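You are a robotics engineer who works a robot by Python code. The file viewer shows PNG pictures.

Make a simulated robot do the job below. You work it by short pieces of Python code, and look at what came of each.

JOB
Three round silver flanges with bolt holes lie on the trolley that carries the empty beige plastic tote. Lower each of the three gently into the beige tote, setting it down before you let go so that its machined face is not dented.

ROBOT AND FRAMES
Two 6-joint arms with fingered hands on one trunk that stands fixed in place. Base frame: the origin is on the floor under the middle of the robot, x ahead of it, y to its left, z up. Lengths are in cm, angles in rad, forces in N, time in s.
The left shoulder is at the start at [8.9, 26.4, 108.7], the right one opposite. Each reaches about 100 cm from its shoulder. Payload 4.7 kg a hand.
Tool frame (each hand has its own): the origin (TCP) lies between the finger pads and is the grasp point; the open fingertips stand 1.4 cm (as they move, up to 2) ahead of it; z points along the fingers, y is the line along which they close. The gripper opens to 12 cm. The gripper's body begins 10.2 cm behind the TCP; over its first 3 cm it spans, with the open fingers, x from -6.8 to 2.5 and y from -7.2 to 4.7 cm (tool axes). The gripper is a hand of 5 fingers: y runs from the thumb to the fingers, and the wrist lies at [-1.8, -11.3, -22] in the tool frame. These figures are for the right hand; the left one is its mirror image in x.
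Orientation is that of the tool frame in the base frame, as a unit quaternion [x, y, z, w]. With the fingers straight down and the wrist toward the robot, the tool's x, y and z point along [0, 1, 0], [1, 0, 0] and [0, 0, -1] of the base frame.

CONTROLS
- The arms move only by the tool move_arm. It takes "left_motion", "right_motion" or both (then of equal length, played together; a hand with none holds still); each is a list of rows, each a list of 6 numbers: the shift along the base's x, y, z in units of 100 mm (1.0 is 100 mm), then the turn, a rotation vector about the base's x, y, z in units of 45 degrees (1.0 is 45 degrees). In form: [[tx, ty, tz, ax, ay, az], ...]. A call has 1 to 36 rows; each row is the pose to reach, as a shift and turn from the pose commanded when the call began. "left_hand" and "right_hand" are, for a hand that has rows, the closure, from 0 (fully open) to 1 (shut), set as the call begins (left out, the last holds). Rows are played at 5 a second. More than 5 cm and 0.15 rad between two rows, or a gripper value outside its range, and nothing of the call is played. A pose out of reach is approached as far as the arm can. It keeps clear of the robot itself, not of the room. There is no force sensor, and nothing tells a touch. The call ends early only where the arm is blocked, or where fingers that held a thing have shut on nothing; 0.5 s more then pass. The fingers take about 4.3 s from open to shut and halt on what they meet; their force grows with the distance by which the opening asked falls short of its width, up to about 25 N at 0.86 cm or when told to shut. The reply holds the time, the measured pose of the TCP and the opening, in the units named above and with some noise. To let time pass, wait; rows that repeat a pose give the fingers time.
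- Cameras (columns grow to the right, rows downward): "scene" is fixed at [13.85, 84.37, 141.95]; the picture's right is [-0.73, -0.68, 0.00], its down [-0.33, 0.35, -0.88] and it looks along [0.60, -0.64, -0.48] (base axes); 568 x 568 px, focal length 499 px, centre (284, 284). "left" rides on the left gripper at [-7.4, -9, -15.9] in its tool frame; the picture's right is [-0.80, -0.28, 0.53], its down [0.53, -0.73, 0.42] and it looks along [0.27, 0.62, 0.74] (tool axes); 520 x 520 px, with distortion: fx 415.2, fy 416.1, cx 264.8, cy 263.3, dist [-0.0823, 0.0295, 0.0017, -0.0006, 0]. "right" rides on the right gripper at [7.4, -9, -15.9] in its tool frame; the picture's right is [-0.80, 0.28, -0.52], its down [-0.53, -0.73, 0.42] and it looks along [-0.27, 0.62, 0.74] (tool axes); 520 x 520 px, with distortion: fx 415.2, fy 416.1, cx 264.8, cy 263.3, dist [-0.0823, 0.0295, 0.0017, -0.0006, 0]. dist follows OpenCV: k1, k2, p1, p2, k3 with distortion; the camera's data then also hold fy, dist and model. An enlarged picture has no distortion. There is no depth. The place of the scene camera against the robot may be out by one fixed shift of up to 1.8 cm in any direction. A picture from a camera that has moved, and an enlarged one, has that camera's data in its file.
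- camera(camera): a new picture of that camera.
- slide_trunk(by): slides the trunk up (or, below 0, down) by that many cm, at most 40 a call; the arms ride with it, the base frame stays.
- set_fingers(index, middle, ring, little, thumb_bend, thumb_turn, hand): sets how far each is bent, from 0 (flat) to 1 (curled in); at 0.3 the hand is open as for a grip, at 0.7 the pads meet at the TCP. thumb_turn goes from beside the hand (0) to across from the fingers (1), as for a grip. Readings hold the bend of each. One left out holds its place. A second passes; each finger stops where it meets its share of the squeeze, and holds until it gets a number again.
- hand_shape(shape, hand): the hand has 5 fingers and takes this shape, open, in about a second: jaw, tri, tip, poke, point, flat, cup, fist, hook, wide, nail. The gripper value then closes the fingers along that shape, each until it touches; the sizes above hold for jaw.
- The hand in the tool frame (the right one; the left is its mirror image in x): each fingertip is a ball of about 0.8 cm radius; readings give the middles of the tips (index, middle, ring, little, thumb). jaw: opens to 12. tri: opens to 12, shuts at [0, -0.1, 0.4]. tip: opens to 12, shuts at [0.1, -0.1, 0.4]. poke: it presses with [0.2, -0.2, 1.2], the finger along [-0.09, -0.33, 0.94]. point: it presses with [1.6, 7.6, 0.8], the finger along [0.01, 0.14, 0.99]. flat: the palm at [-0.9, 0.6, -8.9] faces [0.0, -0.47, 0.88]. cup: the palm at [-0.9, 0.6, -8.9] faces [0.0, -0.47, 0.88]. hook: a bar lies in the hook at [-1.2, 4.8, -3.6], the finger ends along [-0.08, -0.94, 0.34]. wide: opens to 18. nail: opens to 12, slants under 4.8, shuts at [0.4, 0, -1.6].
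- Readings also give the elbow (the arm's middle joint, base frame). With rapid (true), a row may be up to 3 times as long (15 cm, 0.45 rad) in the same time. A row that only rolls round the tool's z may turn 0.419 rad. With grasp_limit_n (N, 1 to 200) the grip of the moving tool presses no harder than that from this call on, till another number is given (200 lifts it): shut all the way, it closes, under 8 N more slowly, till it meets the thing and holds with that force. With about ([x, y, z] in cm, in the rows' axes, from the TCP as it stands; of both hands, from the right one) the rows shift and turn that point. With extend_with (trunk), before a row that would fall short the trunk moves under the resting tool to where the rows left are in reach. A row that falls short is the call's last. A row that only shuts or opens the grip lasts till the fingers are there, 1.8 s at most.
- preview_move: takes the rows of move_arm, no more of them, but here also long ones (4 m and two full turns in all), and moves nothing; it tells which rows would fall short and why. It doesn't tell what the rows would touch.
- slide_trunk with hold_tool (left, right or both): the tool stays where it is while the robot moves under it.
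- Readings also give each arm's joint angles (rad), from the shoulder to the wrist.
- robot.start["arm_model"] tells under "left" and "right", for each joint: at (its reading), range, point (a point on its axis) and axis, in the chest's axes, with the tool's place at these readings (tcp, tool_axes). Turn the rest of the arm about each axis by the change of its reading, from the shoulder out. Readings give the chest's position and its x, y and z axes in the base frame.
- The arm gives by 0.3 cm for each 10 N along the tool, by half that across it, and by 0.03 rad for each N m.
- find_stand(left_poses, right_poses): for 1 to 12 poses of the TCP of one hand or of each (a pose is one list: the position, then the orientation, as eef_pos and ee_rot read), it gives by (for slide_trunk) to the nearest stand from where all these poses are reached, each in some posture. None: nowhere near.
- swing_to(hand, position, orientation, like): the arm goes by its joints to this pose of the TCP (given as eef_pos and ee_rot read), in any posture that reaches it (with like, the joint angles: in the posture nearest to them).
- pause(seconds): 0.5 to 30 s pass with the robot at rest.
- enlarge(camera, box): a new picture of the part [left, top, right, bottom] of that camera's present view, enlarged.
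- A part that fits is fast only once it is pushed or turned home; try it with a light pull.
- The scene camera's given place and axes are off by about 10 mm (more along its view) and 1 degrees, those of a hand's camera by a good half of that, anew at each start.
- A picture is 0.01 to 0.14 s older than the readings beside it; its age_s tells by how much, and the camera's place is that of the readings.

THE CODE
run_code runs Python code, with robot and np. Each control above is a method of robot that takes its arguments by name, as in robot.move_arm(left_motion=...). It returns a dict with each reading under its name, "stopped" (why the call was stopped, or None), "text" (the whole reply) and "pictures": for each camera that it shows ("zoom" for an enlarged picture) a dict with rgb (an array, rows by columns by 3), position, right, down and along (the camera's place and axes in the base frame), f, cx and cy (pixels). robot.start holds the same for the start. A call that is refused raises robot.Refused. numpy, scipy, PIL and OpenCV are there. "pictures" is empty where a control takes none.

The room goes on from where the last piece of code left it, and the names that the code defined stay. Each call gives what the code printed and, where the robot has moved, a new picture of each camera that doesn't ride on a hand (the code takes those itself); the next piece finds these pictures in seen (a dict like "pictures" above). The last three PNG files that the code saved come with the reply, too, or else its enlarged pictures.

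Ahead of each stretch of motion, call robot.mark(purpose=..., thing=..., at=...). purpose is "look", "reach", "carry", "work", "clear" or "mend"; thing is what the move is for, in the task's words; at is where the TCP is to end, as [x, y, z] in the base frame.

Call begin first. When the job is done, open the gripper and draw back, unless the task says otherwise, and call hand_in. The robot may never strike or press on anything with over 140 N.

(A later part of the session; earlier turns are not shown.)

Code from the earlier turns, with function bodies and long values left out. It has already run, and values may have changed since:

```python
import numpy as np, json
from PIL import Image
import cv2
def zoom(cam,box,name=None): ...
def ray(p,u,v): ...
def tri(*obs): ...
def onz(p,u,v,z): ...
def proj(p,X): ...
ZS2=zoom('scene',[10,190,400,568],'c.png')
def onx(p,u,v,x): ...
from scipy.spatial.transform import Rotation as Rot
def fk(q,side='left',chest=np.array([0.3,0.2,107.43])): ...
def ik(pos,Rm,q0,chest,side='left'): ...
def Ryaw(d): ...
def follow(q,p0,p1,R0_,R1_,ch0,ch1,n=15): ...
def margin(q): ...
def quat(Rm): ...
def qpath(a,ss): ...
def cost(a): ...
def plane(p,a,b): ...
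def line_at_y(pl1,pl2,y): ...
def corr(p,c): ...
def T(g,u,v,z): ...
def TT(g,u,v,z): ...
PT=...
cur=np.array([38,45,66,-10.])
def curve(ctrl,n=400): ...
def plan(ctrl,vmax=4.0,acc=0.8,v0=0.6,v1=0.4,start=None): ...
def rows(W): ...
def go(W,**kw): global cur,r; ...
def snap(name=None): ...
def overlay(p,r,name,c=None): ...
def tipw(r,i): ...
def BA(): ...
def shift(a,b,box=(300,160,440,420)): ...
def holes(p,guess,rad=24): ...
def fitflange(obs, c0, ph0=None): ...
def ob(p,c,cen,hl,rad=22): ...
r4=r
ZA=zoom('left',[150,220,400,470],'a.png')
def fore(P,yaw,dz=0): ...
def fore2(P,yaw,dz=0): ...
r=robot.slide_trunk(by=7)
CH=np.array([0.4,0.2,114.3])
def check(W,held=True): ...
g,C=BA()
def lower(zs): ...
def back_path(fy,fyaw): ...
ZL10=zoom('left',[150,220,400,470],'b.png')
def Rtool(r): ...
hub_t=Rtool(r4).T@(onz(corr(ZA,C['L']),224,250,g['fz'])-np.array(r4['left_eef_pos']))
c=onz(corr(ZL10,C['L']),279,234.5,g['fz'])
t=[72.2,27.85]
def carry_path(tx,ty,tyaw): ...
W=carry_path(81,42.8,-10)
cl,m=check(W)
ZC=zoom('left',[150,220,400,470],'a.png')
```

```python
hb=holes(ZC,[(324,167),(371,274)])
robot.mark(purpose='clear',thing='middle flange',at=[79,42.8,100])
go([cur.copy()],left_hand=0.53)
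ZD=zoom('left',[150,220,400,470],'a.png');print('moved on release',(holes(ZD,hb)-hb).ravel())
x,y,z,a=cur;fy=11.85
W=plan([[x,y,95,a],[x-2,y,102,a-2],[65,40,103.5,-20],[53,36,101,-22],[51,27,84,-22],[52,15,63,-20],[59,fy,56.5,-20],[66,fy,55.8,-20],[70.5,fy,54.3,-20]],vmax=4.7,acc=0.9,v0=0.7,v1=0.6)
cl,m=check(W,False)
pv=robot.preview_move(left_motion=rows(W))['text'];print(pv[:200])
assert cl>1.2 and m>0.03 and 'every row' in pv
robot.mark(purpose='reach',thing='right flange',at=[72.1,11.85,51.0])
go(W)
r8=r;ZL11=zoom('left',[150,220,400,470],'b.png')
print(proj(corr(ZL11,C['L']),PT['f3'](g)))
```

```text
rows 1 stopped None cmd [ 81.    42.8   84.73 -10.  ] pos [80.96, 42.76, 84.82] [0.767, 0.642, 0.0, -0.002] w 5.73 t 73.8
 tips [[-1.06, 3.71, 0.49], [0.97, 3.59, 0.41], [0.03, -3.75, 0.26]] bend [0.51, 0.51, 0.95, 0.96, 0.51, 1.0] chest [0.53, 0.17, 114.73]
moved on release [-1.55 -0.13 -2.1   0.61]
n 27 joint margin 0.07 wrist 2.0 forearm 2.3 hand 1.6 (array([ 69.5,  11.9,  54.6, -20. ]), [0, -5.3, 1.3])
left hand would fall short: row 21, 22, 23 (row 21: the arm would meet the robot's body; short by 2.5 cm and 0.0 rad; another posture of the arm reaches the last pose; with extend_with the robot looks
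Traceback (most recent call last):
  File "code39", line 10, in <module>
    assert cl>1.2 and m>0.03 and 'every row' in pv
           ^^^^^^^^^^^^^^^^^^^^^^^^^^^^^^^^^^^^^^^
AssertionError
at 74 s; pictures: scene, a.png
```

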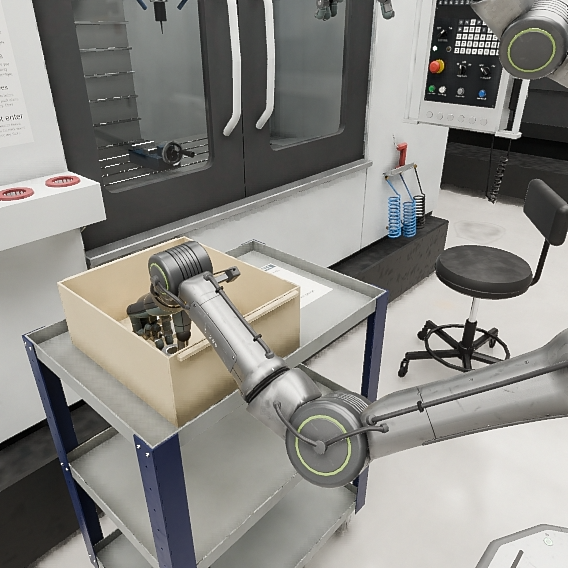

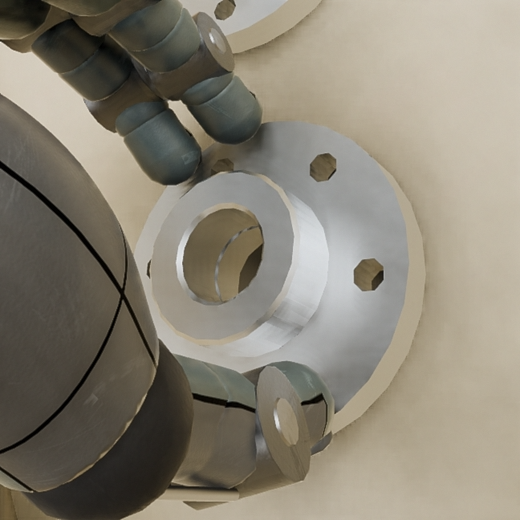

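```python
W=plan([[x,y,95,a],[x-2,y,102,a-2],[65,40,103.5,-20],[53,37,101,-24],[51,32,84,-27],[52,25,63,-30],[59,18.5,56.7,-30],[66,14.2,55.9,-30],[70.7,12.3,54.3,-30]],vmax=4.7,acc=0.9,v0=0.7,v1=0.6)
cl,m=check(W,False)
q=np.array(r['left_joint angles'])
for w in W[15:]:
    q,e=ik(w[:3],Ryaw(w[3]),q,CH);print(w.round(0),fk(q,'left',CH)[2][3].round(0))
pv=robot.preview_move(left_motion=rows(list(W)+[np.array([72.2,11.8,51,-30])]))['text'];print(pv[:200])
assert cl>1.2 and m>0.03 and 'every row' in pv
robot.mark(purpose='reach',thing='right flange',at=[72.1,11.85,51.0])
go(W)
r8=r;ZL11=zoom('left',[150,220,400,470],'b.png')
print(proj(corr(ZL11,C['L']),PT['f3'](g)))
```

```text
n 27 joint margin 0.19 wrist 0.7 forearm 1.7 hand 1.9 (array([ 69.8,  12.7,  54.6, -30. ]), [0, -5.3, 1.3])
[ 51.  30.  79. -28.] [20. 49. 80.]
[ 52.  29.  75. -28.] [18. 44. 77.]
[ 52.  27.  71. -29.] [16. 40. 75.]
[ 53.  26.  66. -29.] [15. 37. 73.]
[ 54.  24.  63. -30.] [15. 33. 73.]
[ 56.  21.  60. -30.] [16. 30. 73.]
[ 59.  19.  58. -30.] [19. 28. 73.]
[ 63.  16.  56. -30.] [22. 26. 74.]
[ 66.  15.  56. -30.] [24. 25. 75.]
[ 68.  13.  55. -30.] [27. 25. 76.]
[ 70.  13.  55. -30.] [28. 24. 77.]
[ 71.  12.  54. -30.] [29. 24. 78.]
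every row is in reach
left fingertips at the last pose, as now bent (base frame): [[74.9, 9.1, 50.5], [75.8, 10.9, 50.6], [72.9, 14.8, 57.7], [73.5, 16.0, 58.4], [68.9, 13.7, 50.7]]
Traceback (most recent call last):
  File "code40", line 8, in <module>
    assert cl>1.2 and m>0.03 and 'every row' in pv
           ^^^^^^^^^^^^^^^^^^^^^^^^^^^^^^^^^^^^^^^
AssertionError
at 74 s; pictures: scene
```

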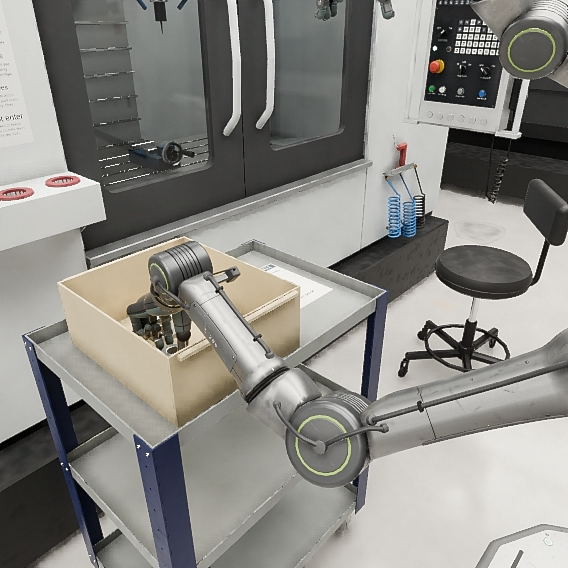

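```python
W=plan([[x,y,95,a],[x-2,y,102,a-2],[65,40,103.5,-20],[53,37,101,-23],[51,33,84,-24],[52,27,63,-23],[59,19.5,56.7,-18],[66,14.4,55.8,-13],[70.7,12.3,54.2,-12]],vmax=4.7,acc=0.9,v0=0.7,v1=0.6)
cl,m=check(W,False)
pv=robot.preview_move(left_motion=rows(list(W)+[np.array([72.2,11.8,51,-12])]))['text'];print(pv[:200])
assert cl>1.2 and m>0.03 and 'every row' in pv
robot.mark(purpose='reach',thing='right flange',at=[72.1,11.85,51.0])
go(W)
r8=r;ZL11=zoom('left',[150,220,400,470],'b.png')
print(proj(corr(ZL11,C['L']),PT['f3'](g)))
```

```text
n 27 joint margin 0.19 wrist 2.2 forearm 2.6 hand 1.5 (array([ 69.8,  12.7,  54.5, -12.2]), [0, -5.3, 1.3])
every row is in reach
left fingertips at the last pose, as now bent (base frame): [[75.6, 10.1, 50.5], [75.9, 12.0, 50.6], [71.9, 14.9, 57.7], [72.1, 16.2, 58.4], [68.5, 12.6, 50.7]]
rows 27 stopped None cmd [ 70.7  12.3  54.2 -12. ] pos [70.77, 12.24, 54.08] [0.778, 0.629, -0.002, 0.0] w 5.72 t 80.4
 tips [[-1.06, 3.71, 0.49], [0.97, 3.59, 0.41], [0.03, -3.75, 0.26]] bend [0.51, 0.52, 0.95, 0.96, 0.51, 1.0] chest [0.51, 0.04, 114.72]
[281.41 236.49]
at 80 s; pictures: scene, b.png
```

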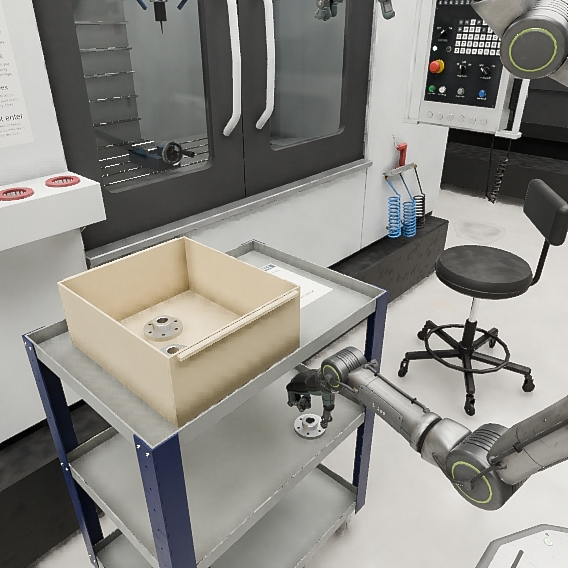

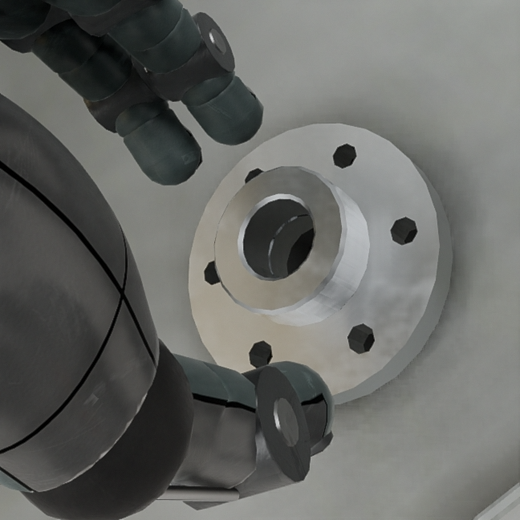

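```python
c=onz(corr(ZL11,C['L']),278.5,237,g['fz']);t=c[:2]+[-0.03,-0.05];print(c,t)
assert np.linalg.norm(t-[72.0,11.85])<0.4
robot.mark(purpose='reach',thing='right flange',at=[float(t[0]),float(t[1]),51.0])
go(plan([[t[0],t[1],53.6,-12],[t[0],t[1],53.0,-12],[t[0],t[1],51.03,-12]],vmax=1.4,acc=0.3,v0=0.5,v1=0.25))
go([cur.copy()],left_hand=1.0)
r9=r;ZA3=zoom('left',[150,220,400,470],'a.png');zoom('scene',[275,388,345,458],'b.png');
```

```text
[72.03 11.91 51.34] [72.   11.86]
rows 6 stopped None cmd [ 72.    11.86  51.03 -12.  ] pos [72.04, 11.78, 51.08] [0.778, 0.629, -0.002, 0.0] w 5.72 t 82.0
 tips [[-1.06, 3.71, 0.49], [0.97, 3.59, 0.41], [0.03, -3.75, 0.26]] bend [0.51, 0.52, 0.95, 0.96, 0.51, 1.0] chest [0.52, 0.04, 114.72]
rows 1 stopped None cmd [ 72.    11.86  51.03 -12.  ] pos [72.06, 11.76, 51.08] [0.778, 0.629, -0.001, 0.001] w 3.05 t 84.1
 tips [[-1.1, 2.06, 0.45], [1.05, 2.26, 0.38], [-0.01, -2.82, 0.4]] bend [0.61, 0.6, 0.99, 1.0, 0.58, 1.0] chest [0.52, 0.04, 114.72]
at 84 s; pictures: scene, a.png, b.png
```

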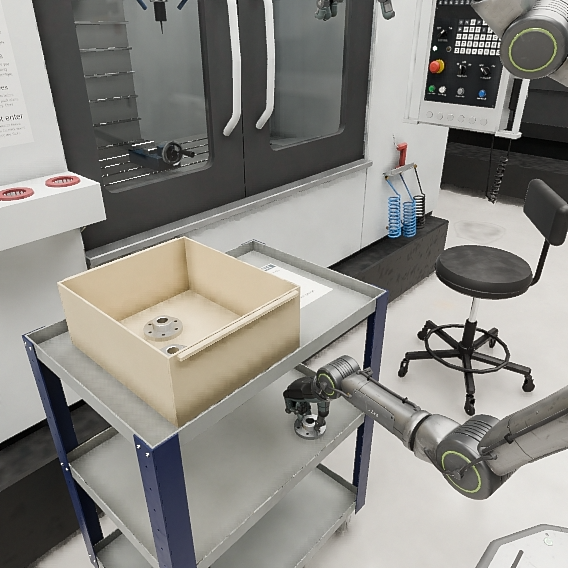

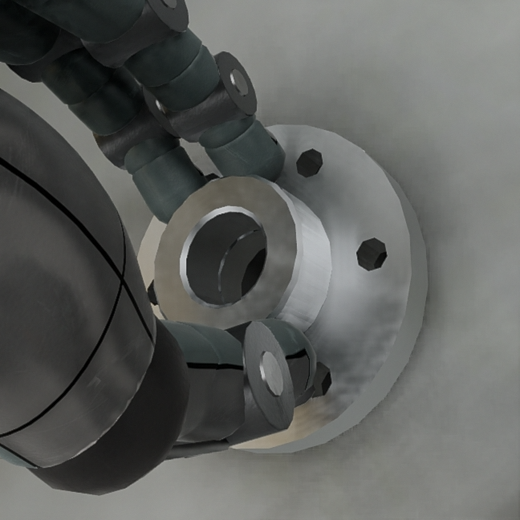

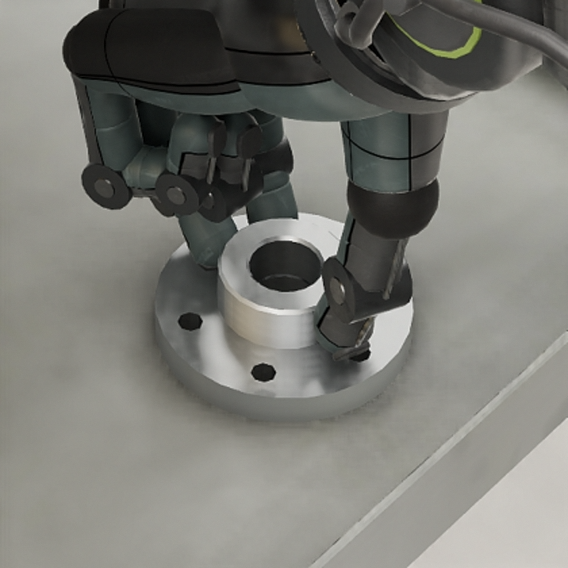

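```python
x,y,z,a=cur;tx,ty=80.3,32.3
W=plan([[x,y,z+2.6,a],[x-2,y+0.5,z+5.1,a],[61,17.5,57.5,-16],[52.5,26,65,-22],[51,32,84,-24],[53,35,102,-25],[65,35,104.5,-23],[tx-2,ty,103,-12],[tx,ty,96,-12],[tx,ty,86.1,-12]],vmax=4.3,acc=0.5,v0=0.3,v1=0.4)
cl,m=check(list(W)+[np.array([tx,ty,84.8,-12])])
pv=robot.preview_move(left_motion=rows(W))['text'];print(pv[:100])
assert cl>1.2 and m>0.03 and 'every row' in pv
robot.mark(purpose='carry',thing='right flange',at=[tx,ty,85.0])
go(W)
assert r['stopped'] is None and r['left_width']>2.5
lower([85.8,85.55,85.35,85.18,85.04,84.92,84.8])
ZC=zoom('left',[150,220,400,470],'a.png');L6=snap('b.png')
```

```text
n 33 joint margin 0.09 wrist 1.8 forearm 2.2 hand 2.0 (array([ 72. ,  11.9,  51.6, -12. ]), [0, -6.5, -1.5])
every row is in reach
left fingertips at the last pose, as now bent (base frame): [[82.1, 30.8, 85.6
rows 32 stopped None cmd [ 80.3  32.3  86.1 -12. ] pos [80.4, 32.27, 86.12] [0.777, 0.629, -0.001, 0.001] w 2.78 t 91.6
 tips [[-1.01, 2.13, 0.49], [1.05, 2.26, 0.38], [-0.01, -2.82, 0.4]] bend [0.61, 0.61, 1.0, 1.0, 0.58, 1.0] chest [0.6, 0.23, 114.54]
rows 7 stopped None cmd [ 80.3  32.3  84.8 -12. ] pos [80.28, 32.17, 84.96] [0.777, 0.629, -0.001, 0.001] w 2.78 t 93.2
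 tips [[-1.01, 2.13, 0.49], [1.05, 2.26, 0.38], [-0.01, -2.82, 0.4]] bend [0.61, 0.61, 1.0, 1.0, 0.58, 1.0] chest [0.59, 0.23, 114.54]
at 93 s; pictures: scene, a.png, b.png
```

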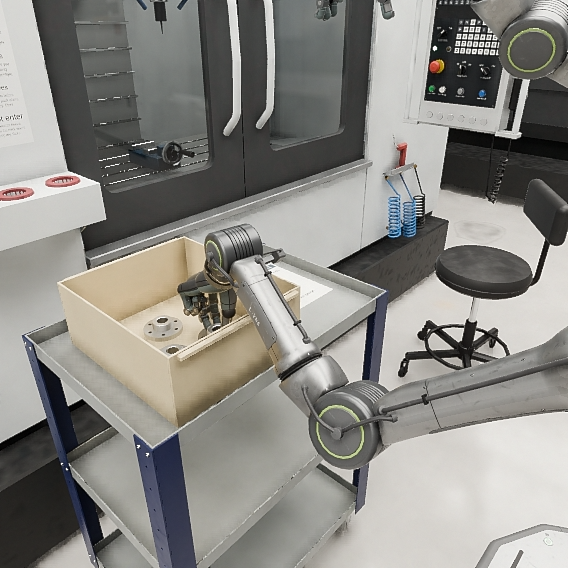

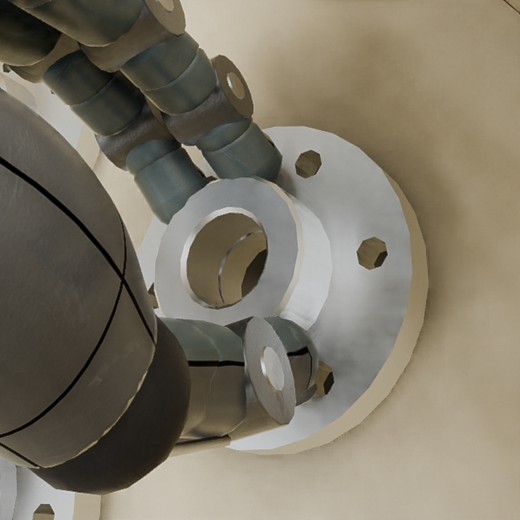

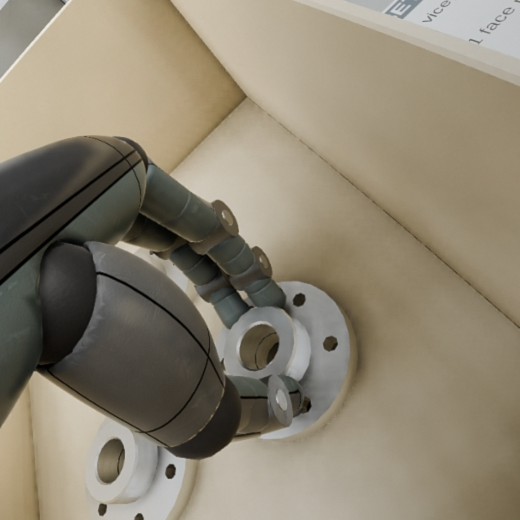

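```python
hb=holes(ZC,[(309,163),(372,253)])
x,y,z,a=cur
W=plan([[x,y,95,a],[x-1,y+1,104,-15],[70,37,107,-22],[57,40,106,-28]],vmax=4.2,acc=0.7,v0=0.6,v1=0.5)
cl,m=check(W,False)
pv=robot.preview_move(left_motion=rows(W))['text'];print(pv[:100])
assert cl>1.2 and m>0.03 and 'every row' in pv
robot.mark(purpose='clear',thing='right flange',at=[57,40,106])
go([cur.copy()],left_hand=0.53)
ZD=zoom('left',[150,220,400,470]);print('moved on release',(holes(ZD,hb)-hb).ravel())
go(W,left_hand=0.0)
L7=snap('a.png');ZE=zoom('scene',[10,190,400,568],'b.png')
Image.fromarray(cv2.absdiff(ZE['rgb'],ZS2['rgb'])).save('c.png')
```

```text
n 15 joint margin 0.13 wrist 7.4 forearm 2.7 hand 3.4 (array([ 80.3,  32.3,  85.7, -12. ]), [-7.4, -12, -14])
every row is in reach
left fingertips at the last pose, as now bent (base frame): [[58.4, 38.1, 105.
rows 1 stopped None cmd [ 80.3  32.3  84.8 -12. ] pos [80.28, 32.33, 84.85] [0.777, 0.629, 0.0, 0.001] w 5.63 t 95.1
 tips [[-1.15, 3.61, 0.49], [1.06, 3.73, 0.54], [-0.04, -3.75, 0.39]] bend [0.51, 0.51, 0.96, 0.97, 0.51, 1.0] chest [0.58, 0.22, 114.54]
moved on release [11.06 -7.89  0.   -1.23]
rows 15 stopped None cmd [ 57.  40. 106. -28.] pos [56.96, 40.02, 106.05] [0.858, 0.514, 0.001, 0.0] w 11.55 t 98.9
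 tips [[-0.97, 6.8, 0.4], [0.98, 6.81, 0.49], [0.02, -6.88, 0.19]] bend [0.3, 0.3, 0.95, 0.96, 0.33, 0.98] chest [0.53, 0.3, 114.67]
at 99 s; pictures: scene, a.png, b.png, c.png
```

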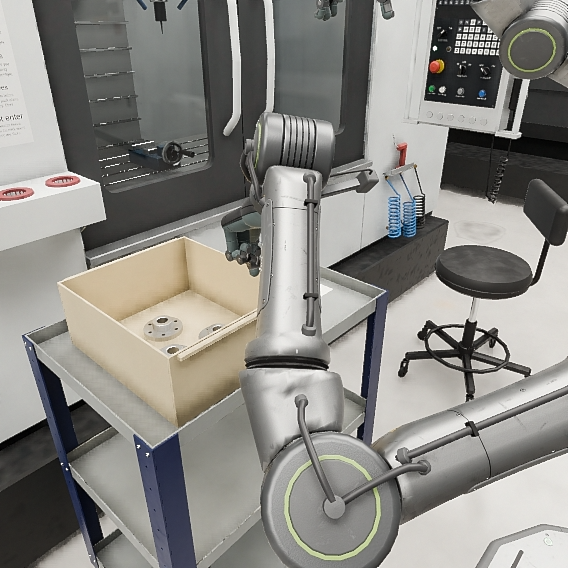

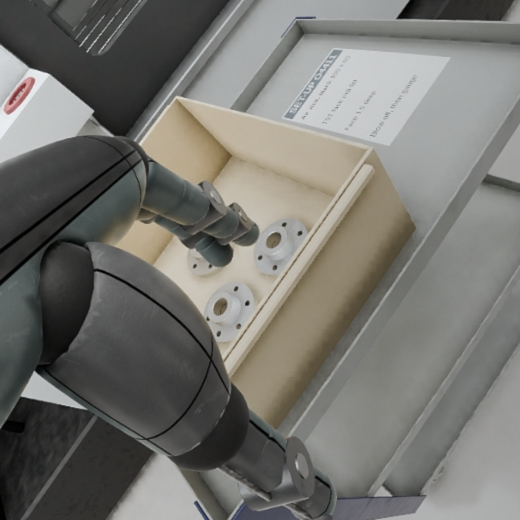

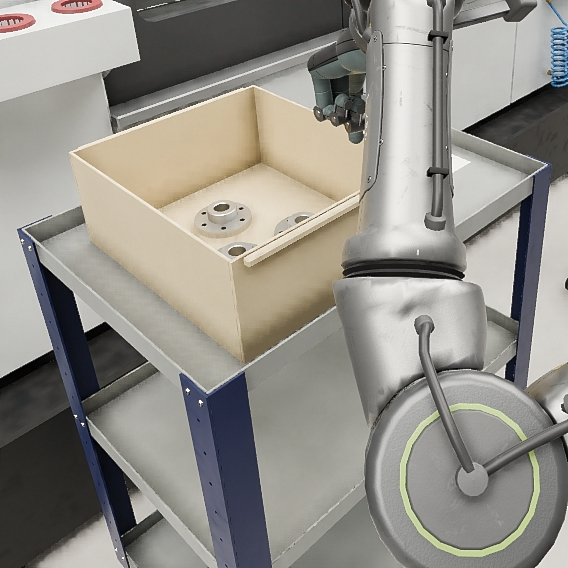

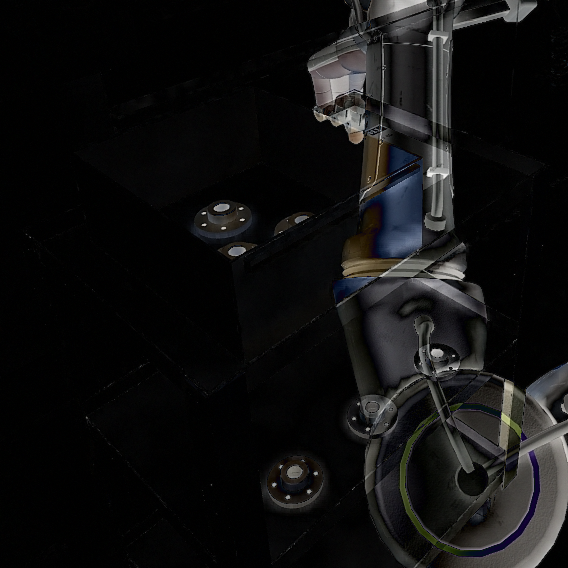

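```python
Image.fromarray(np.hstack([ZC['rgb'],ZD['rgb']])).save('a.png')
print(holes(ZD,[(309,163),(372,253)],17)-holes(ZC,[(309,163),(372,253)],17))
```

```text
[[ 0.3  -2.57]
 [ 0.74 -2.91]]
at 99 s; pictures: a.png
```

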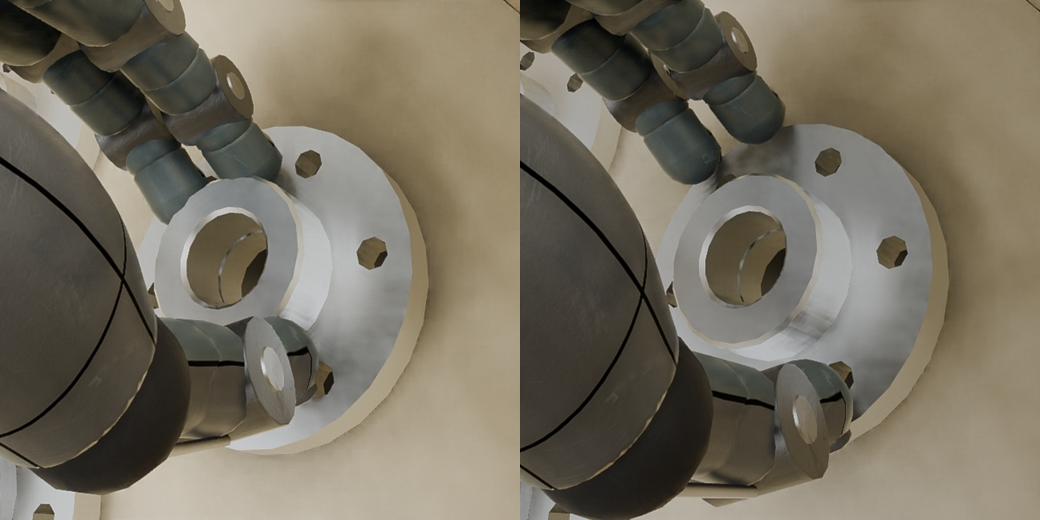

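Request:
hand_in()

```text
Handed in.
```

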